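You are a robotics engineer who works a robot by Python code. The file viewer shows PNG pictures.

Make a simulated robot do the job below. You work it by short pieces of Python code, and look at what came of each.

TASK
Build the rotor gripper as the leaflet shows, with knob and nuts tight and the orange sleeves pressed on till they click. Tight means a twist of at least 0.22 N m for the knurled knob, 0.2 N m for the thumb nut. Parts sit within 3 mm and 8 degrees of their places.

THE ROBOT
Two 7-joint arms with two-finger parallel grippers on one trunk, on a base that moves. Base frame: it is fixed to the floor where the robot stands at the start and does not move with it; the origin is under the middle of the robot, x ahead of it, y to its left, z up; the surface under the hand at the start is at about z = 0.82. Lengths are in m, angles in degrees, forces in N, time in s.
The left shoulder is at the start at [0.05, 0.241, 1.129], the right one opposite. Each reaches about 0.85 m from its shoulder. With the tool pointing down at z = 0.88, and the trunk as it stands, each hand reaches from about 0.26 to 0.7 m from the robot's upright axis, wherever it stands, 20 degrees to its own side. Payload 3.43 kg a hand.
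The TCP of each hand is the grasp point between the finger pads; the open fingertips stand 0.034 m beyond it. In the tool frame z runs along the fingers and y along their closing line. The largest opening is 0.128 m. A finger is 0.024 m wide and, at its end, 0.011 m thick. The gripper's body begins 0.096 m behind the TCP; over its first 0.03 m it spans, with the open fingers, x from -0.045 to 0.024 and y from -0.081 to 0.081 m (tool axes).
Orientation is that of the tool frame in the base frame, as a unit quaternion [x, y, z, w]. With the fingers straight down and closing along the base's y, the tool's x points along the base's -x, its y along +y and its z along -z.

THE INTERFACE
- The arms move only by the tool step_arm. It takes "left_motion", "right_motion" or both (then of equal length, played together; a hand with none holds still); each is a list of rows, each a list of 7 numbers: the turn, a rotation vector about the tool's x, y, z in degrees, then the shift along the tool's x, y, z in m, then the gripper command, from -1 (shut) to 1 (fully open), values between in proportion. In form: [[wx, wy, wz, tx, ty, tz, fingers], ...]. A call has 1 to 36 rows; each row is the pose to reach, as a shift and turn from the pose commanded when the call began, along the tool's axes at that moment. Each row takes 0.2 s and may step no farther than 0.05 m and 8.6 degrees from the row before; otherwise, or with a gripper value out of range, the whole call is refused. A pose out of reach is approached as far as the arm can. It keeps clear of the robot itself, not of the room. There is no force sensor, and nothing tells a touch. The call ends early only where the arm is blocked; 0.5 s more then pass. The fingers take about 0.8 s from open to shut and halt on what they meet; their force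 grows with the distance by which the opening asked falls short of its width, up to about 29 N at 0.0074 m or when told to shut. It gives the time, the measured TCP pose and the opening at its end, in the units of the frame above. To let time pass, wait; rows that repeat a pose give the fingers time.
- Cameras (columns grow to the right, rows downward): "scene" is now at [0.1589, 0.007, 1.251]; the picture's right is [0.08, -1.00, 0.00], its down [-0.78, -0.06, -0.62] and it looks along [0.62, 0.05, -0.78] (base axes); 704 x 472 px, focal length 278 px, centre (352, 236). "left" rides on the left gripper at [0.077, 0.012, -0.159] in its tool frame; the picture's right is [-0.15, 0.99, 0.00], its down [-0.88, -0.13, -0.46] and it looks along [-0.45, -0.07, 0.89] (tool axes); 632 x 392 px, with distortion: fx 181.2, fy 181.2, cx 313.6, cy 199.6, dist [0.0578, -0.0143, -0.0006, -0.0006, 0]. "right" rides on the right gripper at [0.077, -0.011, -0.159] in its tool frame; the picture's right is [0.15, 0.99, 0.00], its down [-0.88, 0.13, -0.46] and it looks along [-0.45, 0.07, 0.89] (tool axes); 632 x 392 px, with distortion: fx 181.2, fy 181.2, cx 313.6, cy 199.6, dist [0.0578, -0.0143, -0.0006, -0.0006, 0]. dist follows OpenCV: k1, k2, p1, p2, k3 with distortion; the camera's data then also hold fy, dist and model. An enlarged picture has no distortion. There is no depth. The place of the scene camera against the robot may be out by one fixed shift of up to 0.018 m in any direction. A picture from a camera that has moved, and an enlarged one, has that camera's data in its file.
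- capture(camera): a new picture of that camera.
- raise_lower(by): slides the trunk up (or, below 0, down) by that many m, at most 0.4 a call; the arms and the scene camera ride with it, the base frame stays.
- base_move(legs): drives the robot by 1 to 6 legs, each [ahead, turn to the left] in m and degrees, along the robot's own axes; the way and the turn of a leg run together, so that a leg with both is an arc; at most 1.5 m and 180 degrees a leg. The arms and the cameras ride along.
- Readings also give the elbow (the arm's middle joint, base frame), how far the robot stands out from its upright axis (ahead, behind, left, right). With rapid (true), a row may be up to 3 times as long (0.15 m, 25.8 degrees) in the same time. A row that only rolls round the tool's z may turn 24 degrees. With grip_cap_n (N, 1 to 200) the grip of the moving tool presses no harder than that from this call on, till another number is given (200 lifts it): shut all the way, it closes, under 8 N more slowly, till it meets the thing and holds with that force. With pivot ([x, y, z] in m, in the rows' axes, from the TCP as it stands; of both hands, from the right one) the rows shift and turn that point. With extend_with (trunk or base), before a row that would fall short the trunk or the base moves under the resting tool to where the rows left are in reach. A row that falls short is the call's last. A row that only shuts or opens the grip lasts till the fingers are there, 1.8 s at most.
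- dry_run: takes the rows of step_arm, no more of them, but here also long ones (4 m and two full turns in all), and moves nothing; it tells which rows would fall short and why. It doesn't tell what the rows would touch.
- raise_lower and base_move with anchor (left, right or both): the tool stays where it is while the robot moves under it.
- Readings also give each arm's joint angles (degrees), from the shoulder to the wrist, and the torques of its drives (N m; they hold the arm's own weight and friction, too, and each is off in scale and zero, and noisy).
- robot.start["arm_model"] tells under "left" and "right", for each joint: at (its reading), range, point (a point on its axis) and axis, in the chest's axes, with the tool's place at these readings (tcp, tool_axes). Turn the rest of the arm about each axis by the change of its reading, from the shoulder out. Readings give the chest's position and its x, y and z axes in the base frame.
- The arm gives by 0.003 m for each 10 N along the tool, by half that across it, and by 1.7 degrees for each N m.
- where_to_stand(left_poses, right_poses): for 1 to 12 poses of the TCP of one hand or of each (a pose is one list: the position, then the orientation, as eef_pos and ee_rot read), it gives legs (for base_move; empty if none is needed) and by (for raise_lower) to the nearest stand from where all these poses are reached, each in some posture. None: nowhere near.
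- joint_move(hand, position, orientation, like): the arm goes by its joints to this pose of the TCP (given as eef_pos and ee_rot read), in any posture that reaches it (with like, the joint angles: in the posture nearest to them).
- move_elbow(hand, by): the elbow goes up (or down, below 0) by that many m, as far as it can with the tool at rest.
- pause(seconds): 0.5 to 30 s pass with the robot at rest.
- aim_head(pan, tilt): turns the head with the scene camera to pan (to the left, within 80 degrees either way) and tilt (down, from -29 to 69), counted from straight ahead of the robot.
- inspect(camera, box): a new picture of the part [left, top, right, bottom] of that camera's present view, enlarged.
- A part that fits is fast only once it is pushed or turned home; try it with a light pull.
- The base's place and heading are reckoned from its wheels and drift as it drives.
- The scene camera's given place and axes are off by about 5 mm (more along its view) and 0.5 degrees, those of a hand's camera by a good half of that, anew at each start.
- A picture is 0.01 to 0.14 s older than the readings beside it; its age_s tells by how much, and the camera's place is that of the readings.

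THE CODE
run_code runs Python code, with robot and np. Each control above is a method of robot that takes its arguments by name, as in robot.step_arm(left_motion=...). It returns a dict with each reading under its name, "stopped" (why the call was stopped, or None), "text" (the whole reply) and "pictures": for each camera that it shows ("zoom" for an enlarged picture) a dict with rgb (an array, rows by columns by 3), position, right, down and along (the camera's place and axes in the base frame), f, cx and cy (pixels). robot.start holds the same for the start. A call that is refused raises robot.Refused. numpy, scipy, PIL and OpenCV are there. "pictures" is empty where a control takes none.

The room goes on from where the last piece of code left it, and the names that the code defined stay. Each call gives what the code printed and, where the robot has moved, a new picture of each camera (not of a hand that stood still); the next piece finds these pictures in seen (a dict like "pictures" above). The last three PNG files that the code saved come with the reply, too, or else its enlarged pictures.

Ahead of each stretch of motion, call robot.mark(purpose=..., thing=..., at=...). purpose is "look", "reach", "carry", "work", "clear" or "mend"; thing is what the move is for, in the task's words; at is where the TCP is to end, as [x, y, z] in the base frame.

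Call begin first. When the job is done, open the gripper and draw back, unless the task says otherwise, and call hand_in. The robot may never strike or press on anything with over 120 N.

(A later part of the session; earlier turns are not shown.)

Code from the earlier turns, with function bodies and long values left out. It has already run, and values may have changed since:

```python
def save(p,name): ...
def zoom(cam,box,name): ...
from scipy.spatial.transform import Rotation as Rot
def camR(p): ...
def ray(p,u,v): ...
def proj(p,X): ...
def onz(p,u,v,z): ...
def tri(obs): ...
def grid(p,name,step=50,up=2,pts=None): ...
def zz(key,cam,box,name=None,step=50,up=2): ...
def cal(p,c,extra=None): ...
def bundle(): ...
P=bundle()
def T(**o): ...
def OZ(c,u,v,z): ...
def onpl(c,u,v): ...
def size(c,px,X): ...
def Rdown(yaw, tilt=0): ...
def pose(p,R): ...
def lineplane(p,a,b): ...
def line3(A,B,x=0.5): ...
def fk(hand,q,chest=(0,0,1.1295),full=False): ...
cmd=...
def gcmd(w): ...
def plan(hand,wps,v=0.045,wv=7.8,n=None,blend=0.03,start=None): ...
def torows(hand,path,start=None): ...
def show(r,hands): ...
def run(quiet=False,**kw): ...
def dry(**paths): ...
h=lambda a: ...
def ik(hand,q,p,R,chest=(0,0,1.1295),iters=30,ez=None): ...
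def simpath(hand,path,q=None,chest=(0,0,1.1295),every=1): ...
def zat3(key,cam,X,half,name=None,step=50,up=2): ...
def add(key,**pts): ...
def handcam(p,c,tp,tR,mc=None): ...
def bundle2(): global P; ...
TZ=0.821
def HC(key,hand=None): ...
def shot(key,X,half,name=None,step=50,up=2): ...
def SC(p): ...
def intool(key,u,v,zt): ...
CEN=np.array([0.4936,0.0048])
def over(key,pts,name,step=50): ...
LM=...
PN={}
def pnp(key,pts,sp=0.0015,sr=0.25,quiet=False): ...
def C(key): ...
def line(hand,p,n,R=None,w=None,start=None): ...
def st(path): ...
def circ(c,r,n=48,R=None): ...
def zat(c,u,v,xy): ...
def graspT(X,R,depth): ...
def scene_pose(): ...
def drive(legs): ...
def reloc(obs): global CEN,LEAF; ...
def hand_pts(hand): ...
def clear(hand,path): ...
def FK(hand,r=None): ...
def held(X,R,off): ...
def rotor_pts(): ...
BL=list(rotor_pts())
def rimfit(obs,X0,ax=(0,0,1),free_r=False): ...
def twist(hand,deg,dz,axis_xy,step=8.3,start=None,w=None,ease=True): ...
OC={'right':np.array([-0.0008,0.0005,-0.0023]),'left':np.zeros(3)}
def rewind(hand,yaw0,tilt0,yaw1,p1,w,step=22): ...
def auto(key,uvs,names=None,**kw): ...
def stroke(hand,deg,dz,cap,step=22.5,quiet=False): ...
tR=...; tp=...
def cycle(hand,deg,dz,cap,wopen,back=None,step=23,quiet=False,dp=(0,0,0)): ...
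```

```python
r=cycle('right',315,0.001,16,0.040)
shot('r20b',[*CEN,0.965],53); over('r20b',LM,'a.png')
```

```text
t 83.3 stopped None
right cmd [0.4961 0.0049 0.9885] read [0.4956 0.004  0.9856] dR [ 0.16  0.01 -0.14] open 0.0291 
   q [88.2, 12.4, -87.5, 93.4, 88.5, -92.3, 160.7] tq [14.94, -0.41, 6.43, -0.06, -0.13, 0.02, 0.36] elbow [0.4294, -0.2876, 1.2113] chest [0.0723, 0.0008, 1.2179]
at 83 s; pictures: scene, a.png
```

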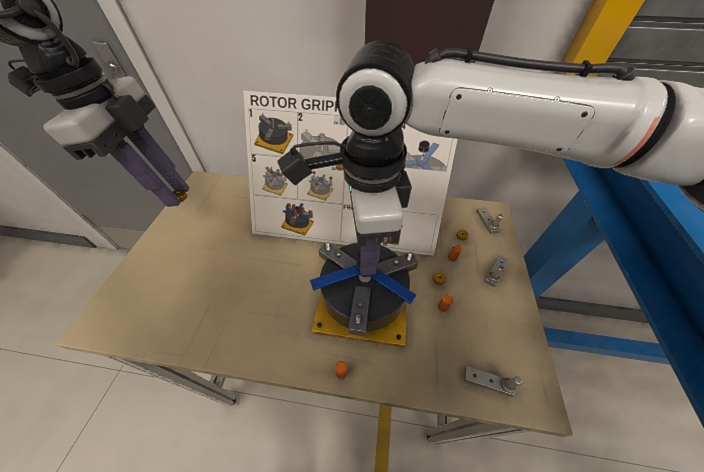

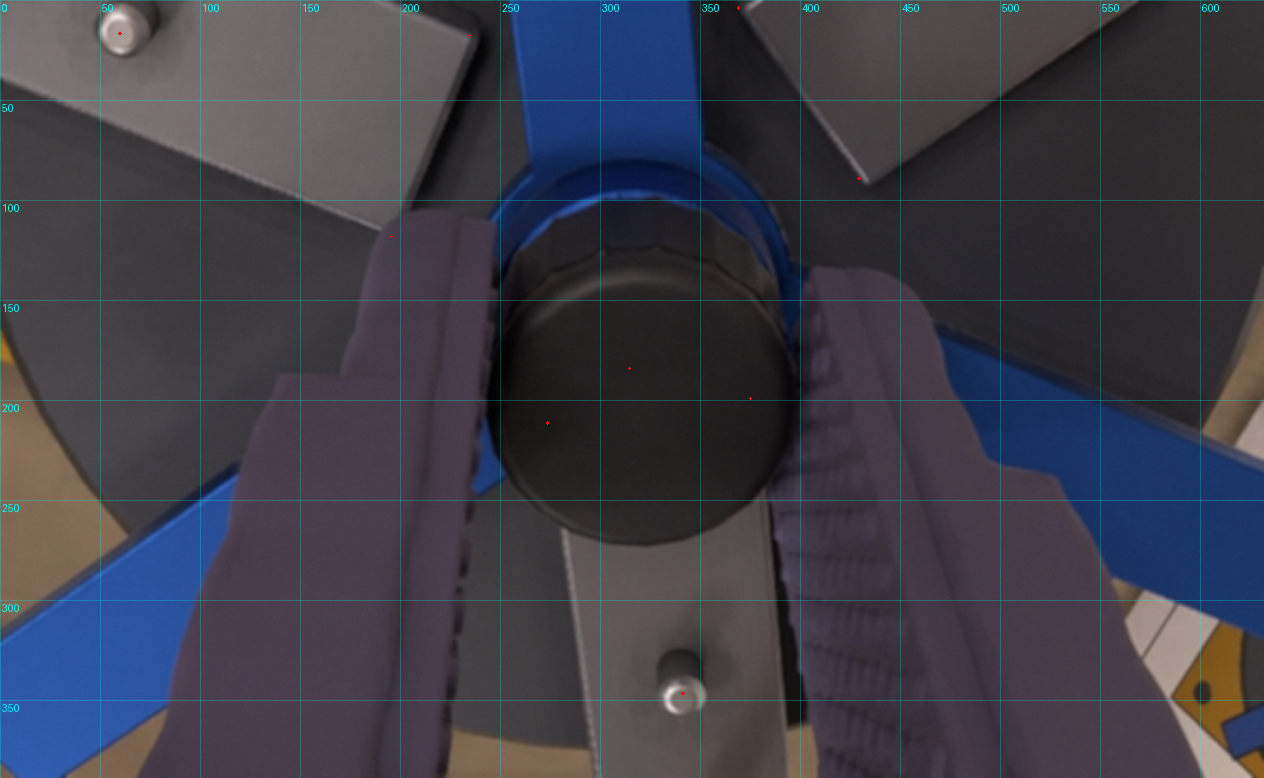

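```python
c=cmd['right']; pr=[(c['p'],c['R'],0.040)]; pr+=twist('right',-67.5,0,c['p'][:2],step=23,start=st(pr)); pr+=[(pr[-1][0],pr[-1][1],0.0)]
r=run(right=pr,grip_cap_n=27)
shot('r21a',[*CEN,0.965],53); over('r21a',LM,'a.png')
r=run(right=twist('right',35,0.0,cmd['right']['p'][:2],step=9))
shot('r21b',[*CEN,0.965],53); over('r21b',LM,'b.png')
```

```text
t 86.1 stopped None
right cmd [0.4961 0.0049 0.9885] read [0.4963 0.0054 0.9847] dR [ 0.1  -0.13  0.24] open 0.0284 
   q [87.7, 12.3, -87.7, 93.4, 87.8, -92.1, 93.7] tq [15.59, -1.44, 6.26, -0.01, 0.06, 0.19, 0.18] elbow [0.4267, -0.2846, 1.2099] chest [0.073, 0.0015, 1.2239]
t 87.7 stopped None
right cmd [0.4961 0.0049 0.9885] read [0.4963 0.0053 0.9847] dR [ 0.21 -0.09 -0.21] open 0.0288 
   q [88.4, 12.2, -87.8, 93.3, 88.6, -92.2, 128.1] tq [15.29, -1.75, 6.72, -0.12, 0.03, 0.43, 0.43] elbow [0.4267, -0.2846, 1.2099] chest [0.0723, 0.0019, 1.2195]
at 88 s; pictures: scene, right, a.png, b.png
```

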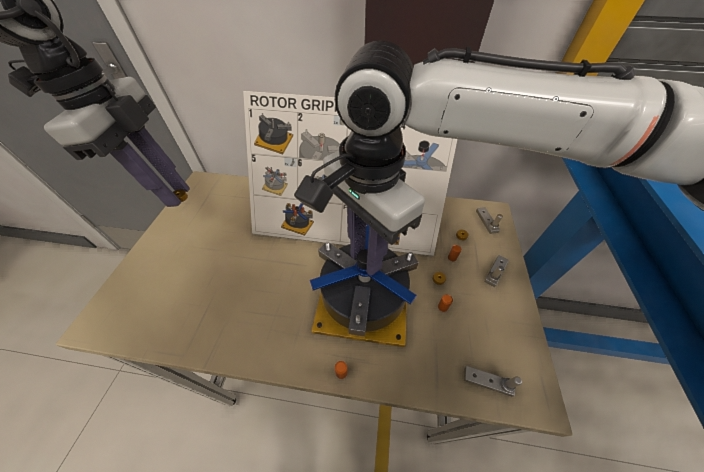

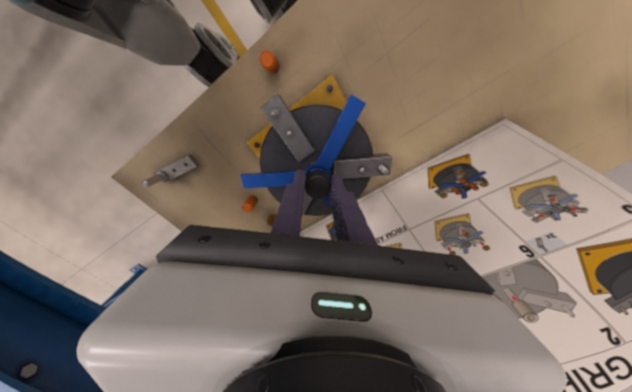

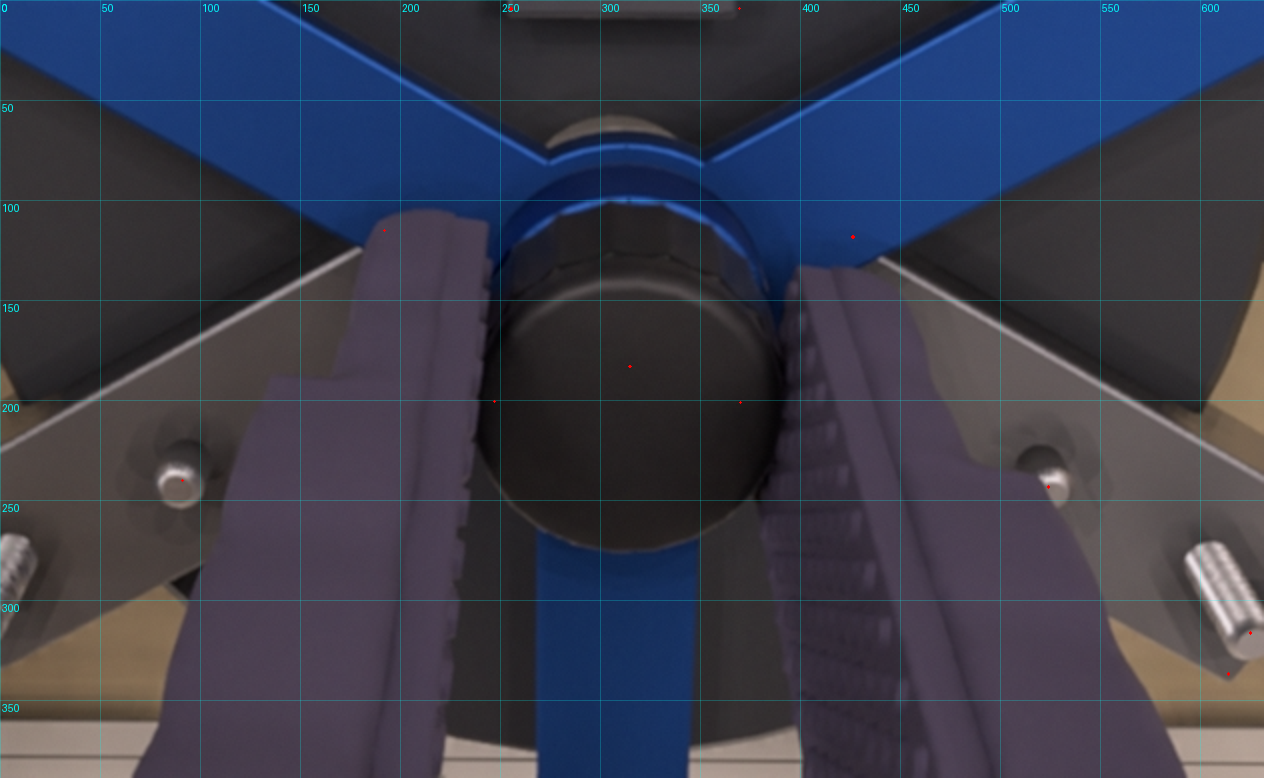

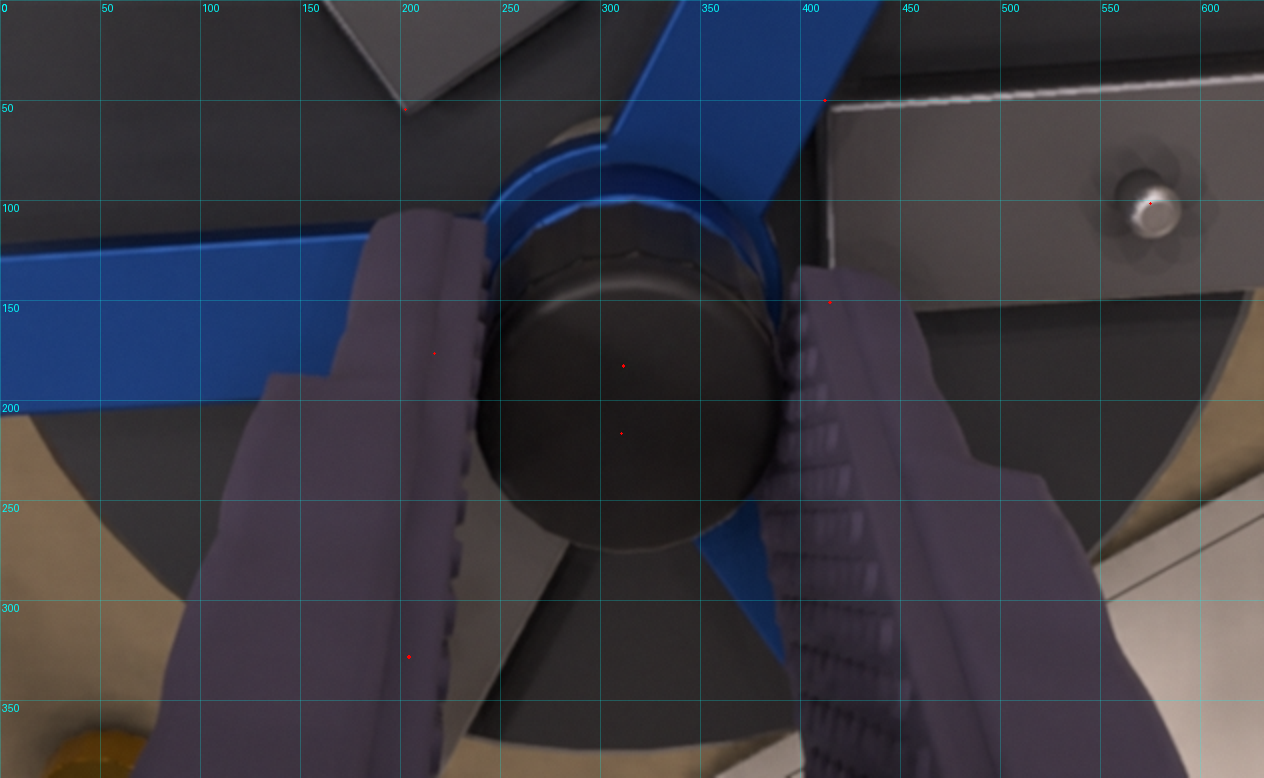

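```python
zz('s21c','scene',[504,90,704,400],'a.png')
print(zz('s21j','scene',[455,195,535,300],'b.png')['f'])
```

```text
1247.4
at 88 s; pictures: a.png, b.png
```

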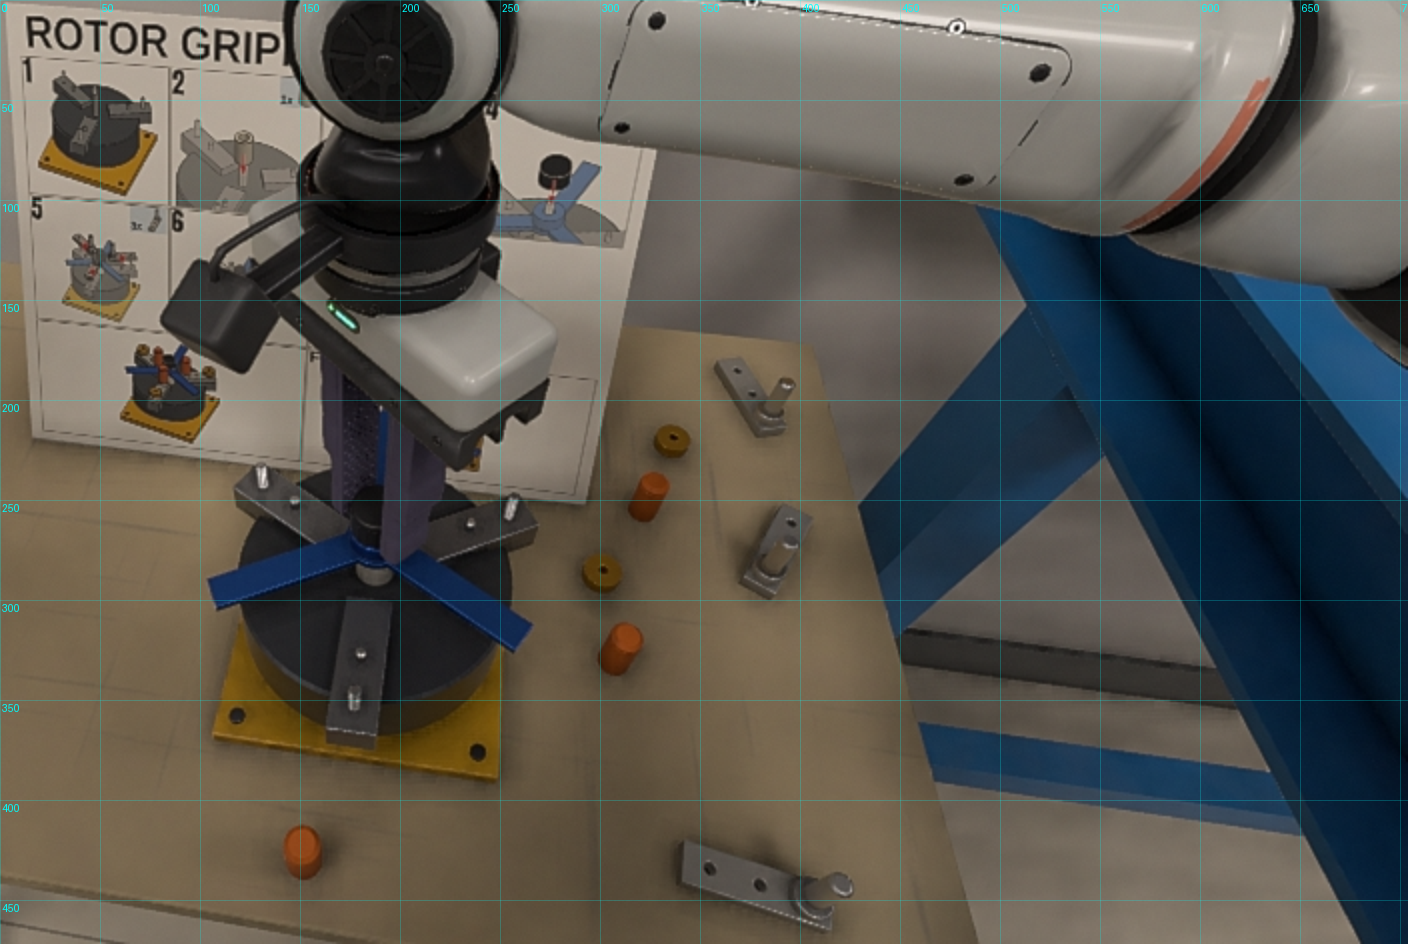

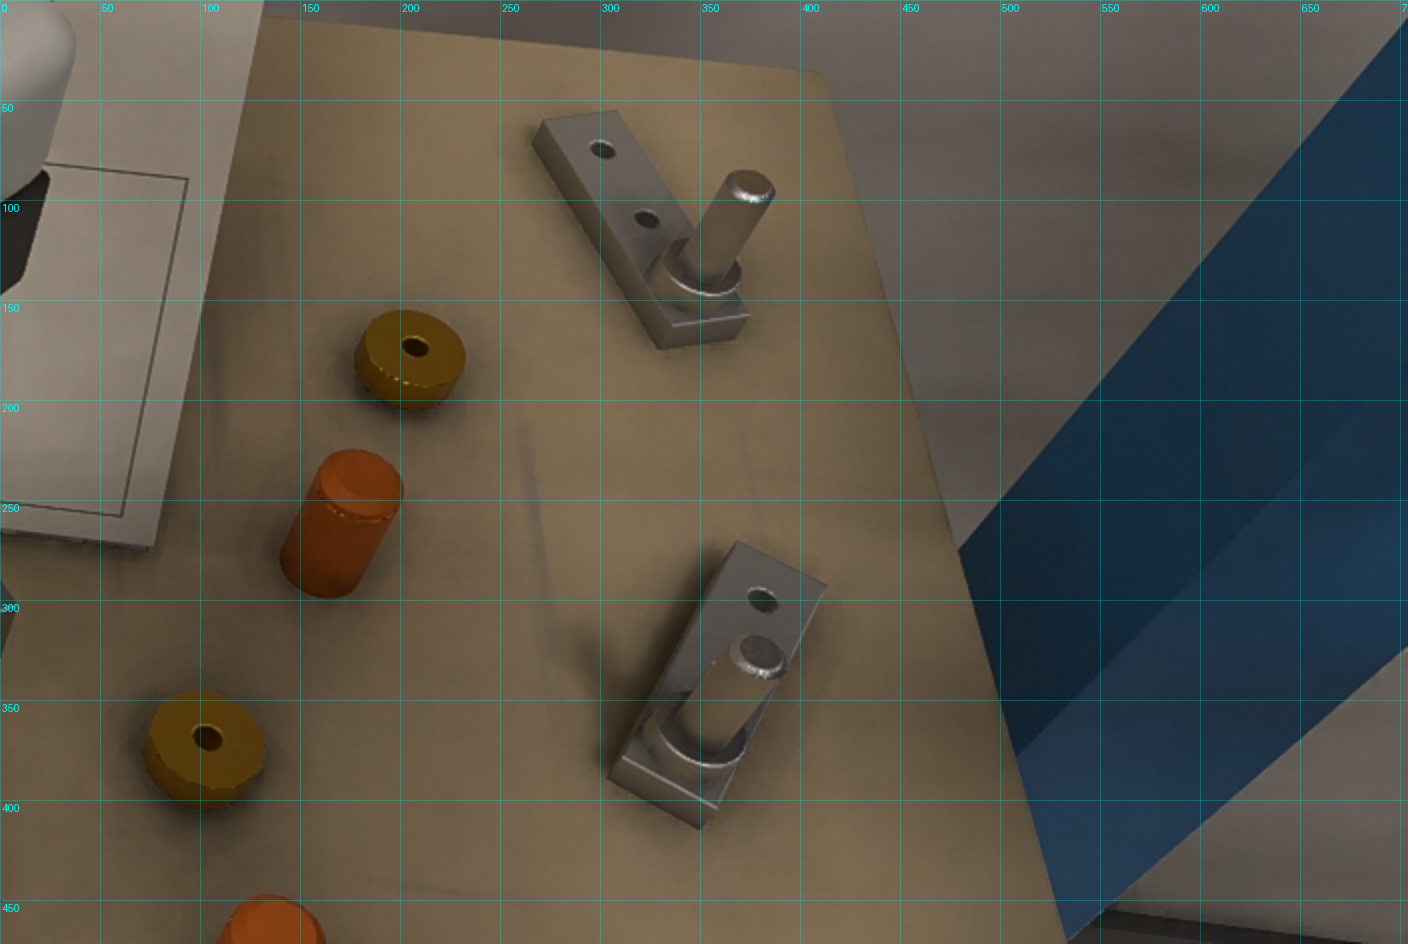

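```python
for nm,a,b in [('low',((975,205),(1362,940)),((326,0),(388,440))),('top',((1228,272),(1406,497)),((75,0),(298,585)))]:
    A=lineplane(C('s21c'),h(a[0]),h(a[1])) if callable(h) else None
    B=lineplane(C('r_conv'),h(b[0]),h(b[1])); print(nm,line3(A,B,0.3),line3(A,B,0.7))
P['jC_post']=OZ('s21j',751,184,0.871); P['jC_h1']=OZ('s21j',647,218,0.831); P['jC_h2']=OZ('s21j',602,149,0.831)
cs=[OZ('s21j',*uv,0.831) for uv in [(544,121),(616,111),(750,314),(673,325)]]
print(P['jC_post'],P['jC_h1'],P['jC_h2'],cs)
v=(cs[0]+cs[1]-cs[2]-cs[3])/2; print(np.degrees(np.arctan2(v[1],v[0])),np.linalg.norm(v))
cs=[OZ('s21j',*uv,0.831) for uv in [(736,541),(827,585),(718,807),(622,756)]]; v=(cs[0]+cs[1]-cs[2]-cs[3])/2; print(np.degrees(np.arctan2(v[1],v[0])),np.linalg.norm(v),OZ('s21j',760,652,0.871),OZ('s21j',762,600,0.831),P['jB_post'],P['jB_h2'])
```

```text
low [ 0.3    -0.3735  0.9628] [ 0.7    -0.43    0.9397]
top [ 0.3   -0.368  1.071] [ 0.7    -0.4402  1.04  ]
[ 0.6946 -0.2938  0.871 ] [ 0.7189 -0.2888  0.831 ] [ 0.7442 -0.2824  0.831 ] [array([ 0.7541, -0.2687,  0.831 ]), array([ 0.7594, -0.2896,  0.831 ]), array([ 0.6863, -0.3076,  0.831 ]), array([ 0.6812, -0.2866,  0.831 ])]
13.828082060780707 0.07515286193859735
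-33.363425371273394 0.07513103841330568 [ 0.5538 -0.2596  0.871 ] [ 0.5956 -0.2871  0.831 ] [ 0.5538 -0.2595  0.871 ] [ 0.5962 -0.2874  0.8311]
at 88 s; pictures: none, as the robot has not moved
```

```python
def U(a): return np.array([np.cos(np.radians(a)),np.sin(np.radians(a)),0])
def jaw_pts(post,a,zb,pre):
    u,v=U(a),U(a+90); o=np.array([post[0],post[1],zb+0.010])
    return {pre+'post':o+[0,0,0.04],pre+'h1':o+u*0.0243,pre+'h2':o+u*0.0503,pre+'op':o+u*0.0637+v*0.011,pre+'om':o+u*0.0637-v*0.011,pre+'ip':o-u*0.0114+v*0.011,pre+'im':o-u*0.0114-v*0.011}
JC=jaw_pts([0.6949,-0.2942],13.8,TZ,'jC_'); P.update(JC)
RJ=Rdown(13.8,7); tipJ=np.array([*(P['jC_post']+0.030*U(13.8))[:2],TZ+0.003]); gJ=graspT(tipJ,RJ,0.034)-OC['right']
robot.mark(purpose='reach',thing='far jaw bar',at=[float(x) for x in gJ])
c=cmd['right']; pr=[(c['p'],c['R'],0.042)]
pr+=plan('right',[(c['p']+[0,0,0.04],None,None),([0.62,-0.24,1.01],Rdown(0,4),0.044),(gJ-RJ.apply([0,0,0.09]),RJ,0.044),(gJ-RJ.apply([0,0,0.045]),RJ,0.044)],blend=0.02,start=st(pr))
print(len(pr),clear('right',pr+line('right',gJ,3,start=st(pr)))); d=dry(right=pr+line('right',gJ,3,start=st(pr))); assert 'every row is in reach' in d['text']
r=run(right=pr,grip_cap_n=200)
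shot('r22',P['jC_h1'],75); over('r22',list(JC)+['nutB','slB'],'a.png')
shot('s22',P['jC_h1']+[0,0,0.03],58); over('s22',list(JC)+['nutB','slB'],'b.png')
shot('s22b',[*CEN,0.93],75); over('s22b',LM+BL+[[*CEN,0.967]],'c.png')
```

```text
14 (np.float64(0.048), np.float64(0.017))
every row is in reach
t 91.4 stopped None
right cmd [ 0.7155 -0.2898  0.9047] read [ 0.7145 -0.2917  0.9018] dR [ 0.35  0.23 -0.14] open 0.0436 
   q [80.7, 29.0, -87.9, 47.7, 84.6, -76.0, 5.1] tq [18.8, 0.65, 4.44, 0.49, -0.1, 0.2, 0.14] elbow [0.3965, -0.3724, 1.1746] chest [0.0712, 0.0008, 1.2213]
at 91 s; pictures: scene, right, a.png, b.png, c.png
```

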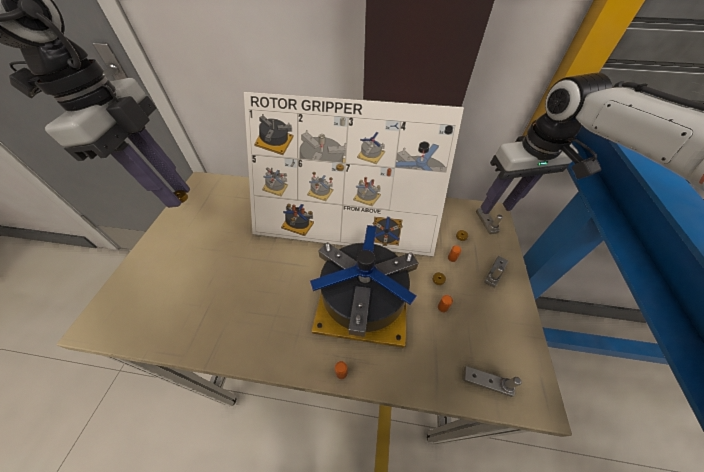

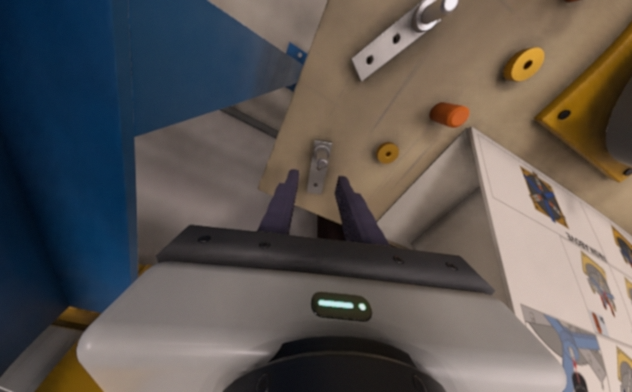

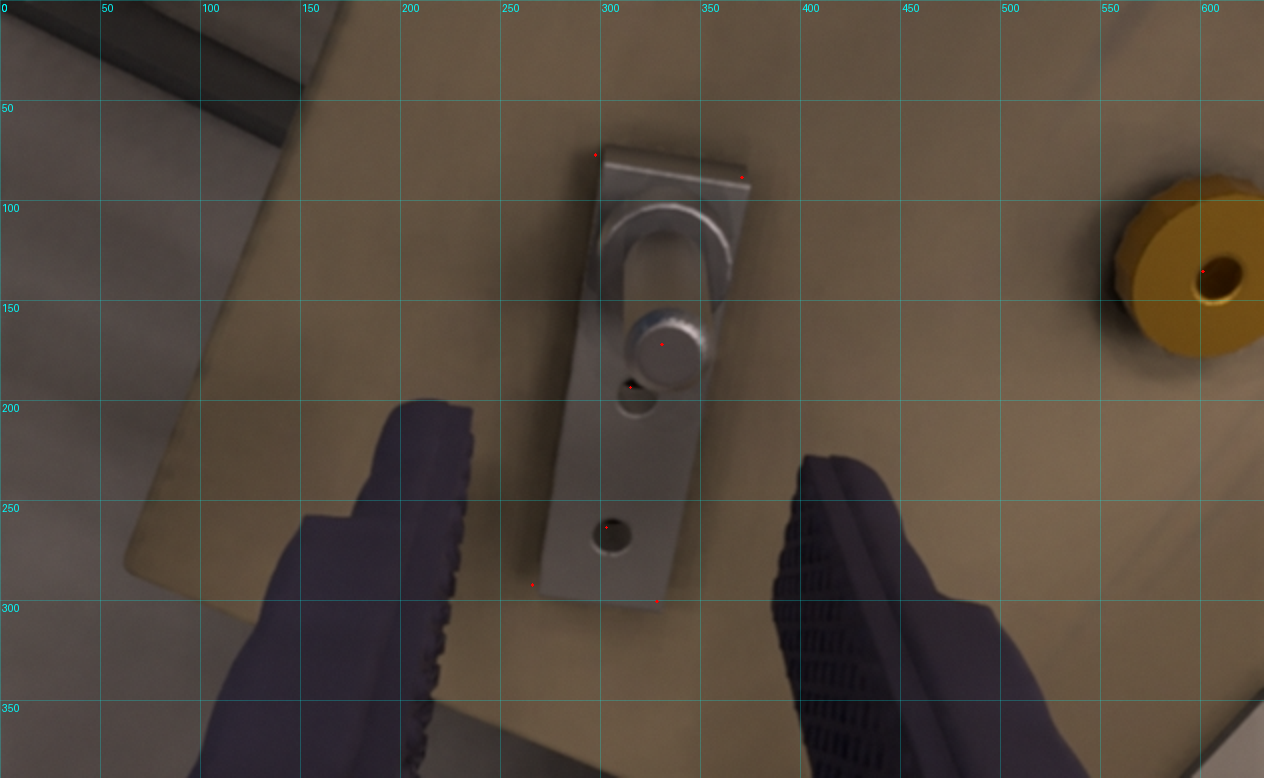

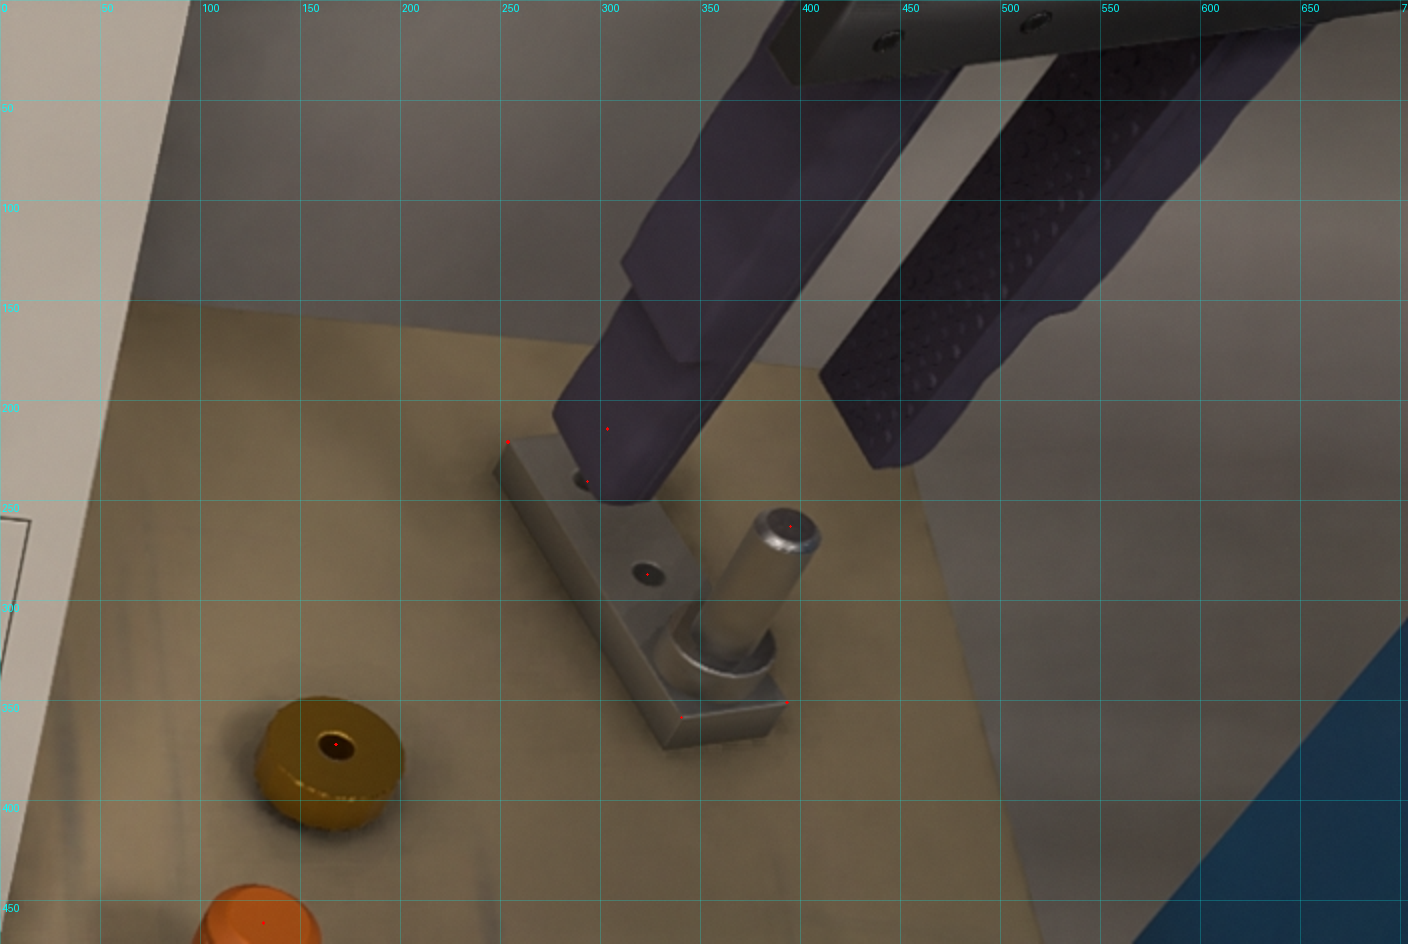

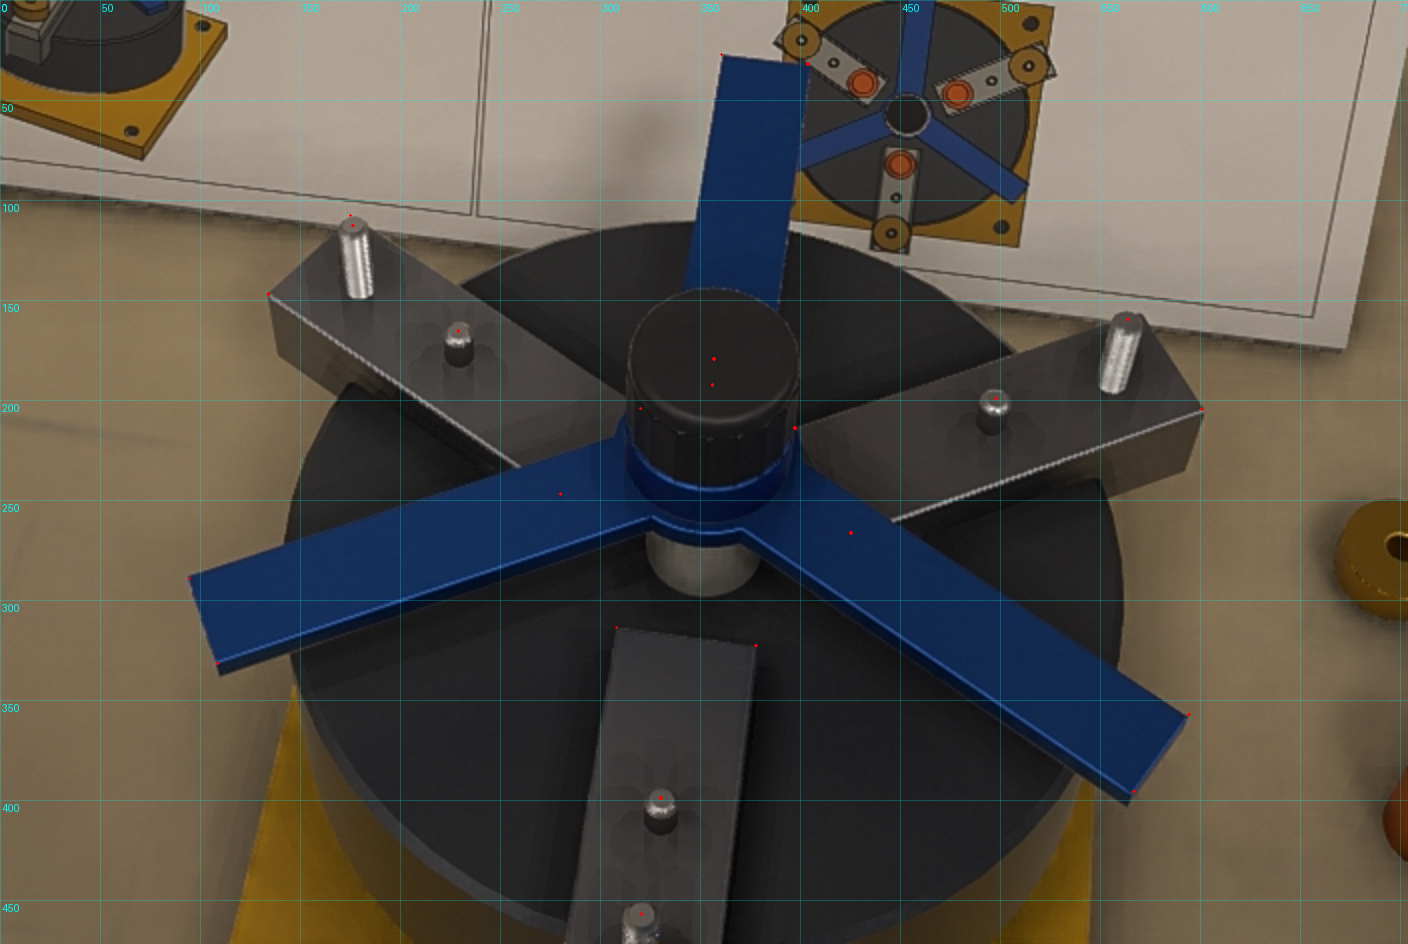

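```python
tp,tR=pnp('r22',dict(jC_post=(671,357),jC_h1=(637,397),jC_h2=(612,536),jC_im=(604,163),jC_ip=(750,187),jC_om=(540,594),jC_op=(662,610),nutB=(1218,280)),sp=0.003,sr=0.3)
tipe=tp+tR.apply([0,0,0.034])-(cmd['right']['p']+cmd['right']['R'].apply([0,0,0.034])); print('tip err',tipe*1000)
off=np.array([tipe[0]*0.8,tipe[1]*0.8,(tipe[2]+OC['right'][2])/2-0.0003])
gJ=graspT(tipJ,RJ,0.034)-off
pr=plan('right',[(gJ,RJ,0.038)],v=0.015); pr+=[(gJ,RJ,0.0)]
r=run(right=pr)
shot('r23',P['jC_h1'],80); over('r23',list(JC)+['nutB','slB'],'a.png')
shot('s23',P['jC_h1']+[0,0,0.02],58); over('s23',list(JC)+['nutB','slB'],'b.png')
```

```text
r22 tool off cmd mm [-0.22 -1.22 -2.69] deg [ 0.05 -0.28  0.02] res [-0.0, -0.0, 1.0, -1.0, 1.0, 0.0, -1.0, -0.0, 1.0, -1.0, -1.0, 0.0, 2.0, 1.0, -2.0, 1.0]
tip err [-0.0563 -1.1861 -2.6691]
t 93.4 stopped None
right cmd [ 0.7201 -0.2871  0.8605] read [ 0.7198 -0.2858  0.8577] dR [ 0.34  0.34 -0.03] open 0.0213 
   q [76.3, 24.6, -87.2, 39.8, 83.7, -71.9, 1.7] tq [18.53, -0.23, 4.05, 0.03, 0.07, 0.05, 0.05] elbow [0.4019, -0.3511, 1.1502] chest [0.0713, 0.0007, 1.2213]
at 93 s; pictures: scene, right, a.png, b.png
```

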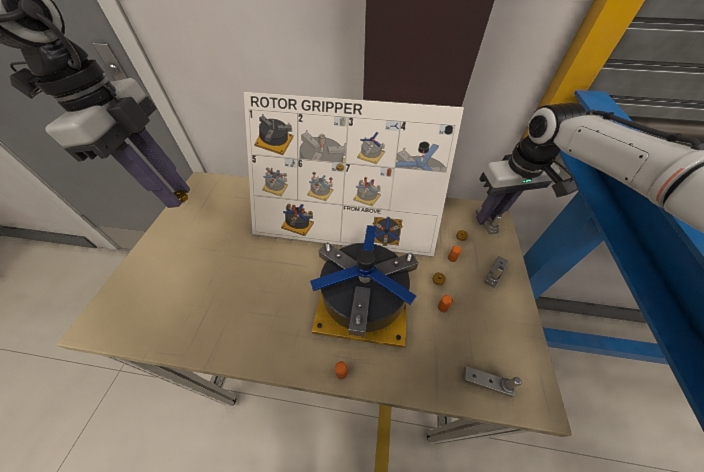

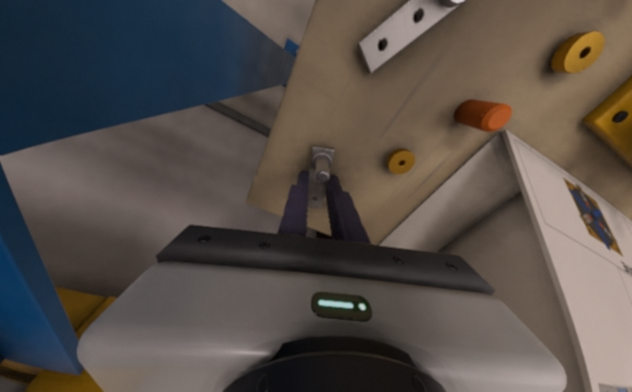

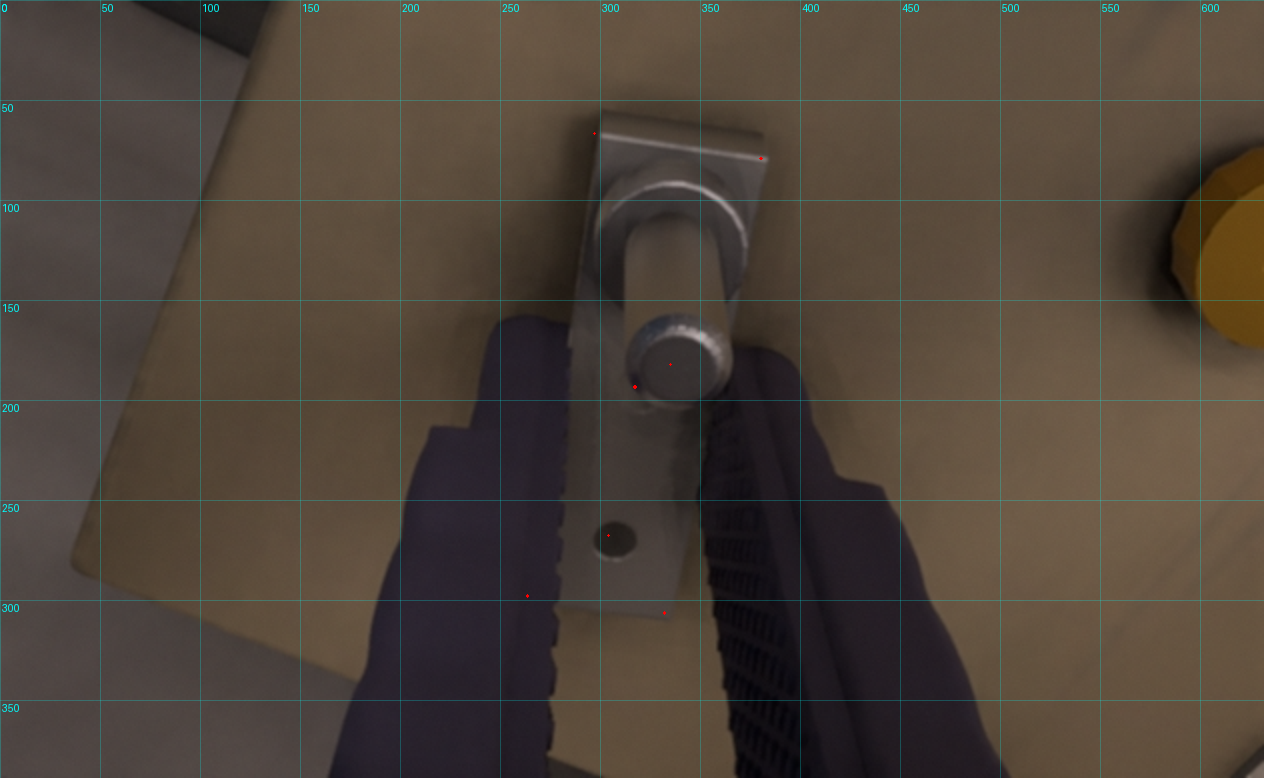

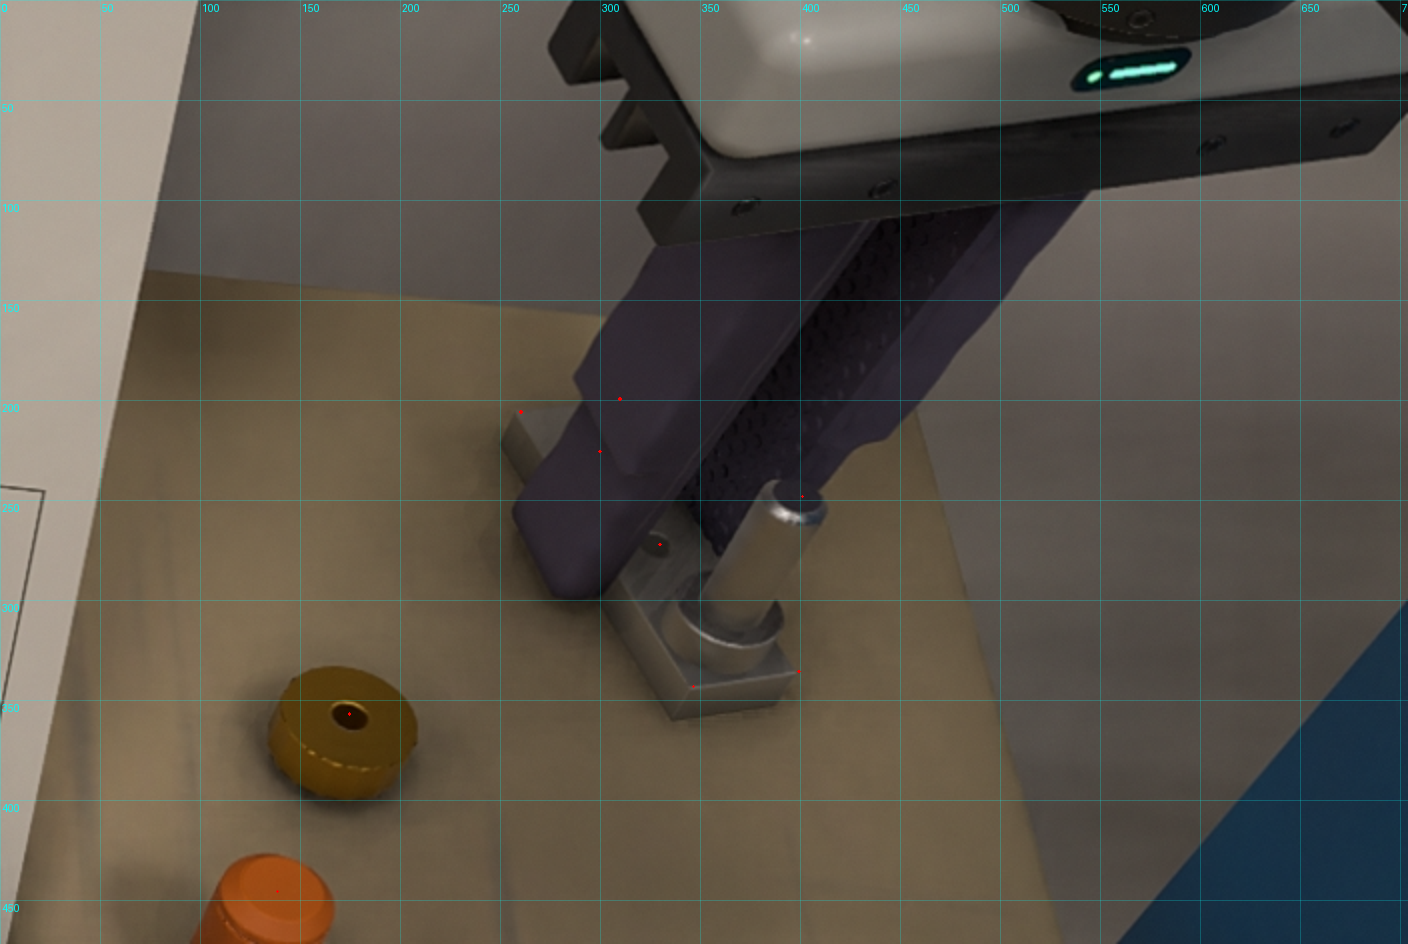

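```python
def jaw_in_tool(key,pre,pts,ang):
    tp,tR=pnp(key,{pre+k:v for k,v in pts.items()},sp=0.003,sr=0.25)
    o=P[pre+'h2']-[0,0,0.010]; return dict(h2=tR.inv().apply(o-tp),R=tR.inv()*Rot.from_euler('z',ang,degrees=True))
JT=jaw_in_tool('r23','jC_',dict(post=(680,368),h2=(615,540),im=(599,135),ip=(768,159),op=(668,618)),13.8); print(JT['h2'],JT['R'].as_matrix())
ANG={'F':175.3,'R':-64.7,'L':55.3}
def jaw_tool_pose(b,zb):
    R=Rot.from_euler('z',ANG[b],degrees=True)*JT['R'].inv(); return np.array([*P[b+'_stud'][:2],zb])-R.apply(JT['h2']),R
for b in ANG: print(b,P[b+'_stud'],np.r_[CEN,0]+0.086*U(ANG[b]),P[b+'_pin'],np.r_[CEN,0]+0.06*U(ANG[b]))
OC['right']=np.array([-0.0006,0.0003,-0.0024])
hp,hR=jaw_tool_pose('L',0.9385); hp=hp-OC['right']; print(hp)
robot.mark(purpose='carry',thing='far jaw bar onto the left rear block',at=[float(hp[0]),float(hp[1]),float(hp[2]-0.0255)])
c=cmd['right']
pr=plan('right',[(c['p']+[-0.005,0.003,0.09],None,None),([0.58,-0.2,1.03],Rdown(25,7),None),(hp+[0,0,0.05],hR,None),(hp,hR,None)],blend=0.025,v=0.042)
print(len(pr),clear('right',pr)); d=dry(right=pr); assert 'every row is in reach' in d['text']
r=run(right=pr)
JL=jaw_pts(P['L_stud'][:2]-0.0503*U(ANG['L'])[:2],ANG['L'],0.9385,'h_')
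shot('r24',P['L_pin']+[-0.025,-0.03,0],110); over('r24',LM+BL,'a.png')
shot('s24',P['L_pin']+[0,0,0.02],58); over('s24',LM+BL+list(JL.values()),'b.png')
shot('r24b',P['L_pin']+[0,0,0.02],58); over('r24b',LM,'c.png')
```

```text
r23 tool off cmd mm [ 0.78 -0.63 -1.86] deg [ 0.2   0.12 -0.04] res [-1.0, 0.0, -2.0, -0.0, 1.0, -0.0, 0.0, 0.0, 2.0, -0.0]
[-0.0188 -0.0002  0.0402] [[-0.9927  0.0011 -0.1206]
 [ 0.0006  1.      0.0038]
 [ 0.1206  0.0037 -0.9927]]
F [0.4098 0.0124 0.9341] [0.4097 0.0124 0.    ] [0.4359 0.0104 0.9209] [0.4356 0.0103 0.    ]
R [ 0.5323 -0.0724  0.934 ] [ 0.5322 -0.0724  0.    ] [ 0.5216 -0.049   0.9207] [ 0.521  -0.0489  0.    ]
L [0.5445 0.076  0.9339] [0.5444 0.0761 0.    ] [0.5301 0.0546 0.9209] [0.5296 0.0547 0.    ]
[0.5316 0.0564 0.9786]
16 (np.float64(0.04), np.float64(0.021))
every row is in reach
t 97.1 stopped None
right cmd [0.5316 0.0564 0.9786] read [0.5327 0.0556 0.9737] dR [-0.27  0.2   0.03] open 0.0213 
   q [86.0, 6.3, -87.7, 83.4, 83.8, -85.0, 21.7] tq [15.69, -0.78, 6.47, 0.77, -0.08, 0.17, 0.14] elbow [0.431, -0.2568, 1.2017] chest [0.072, -0.0001, 1.2233]
at 97 s; pictures: scene, right, a.png, b.png, c.png
```

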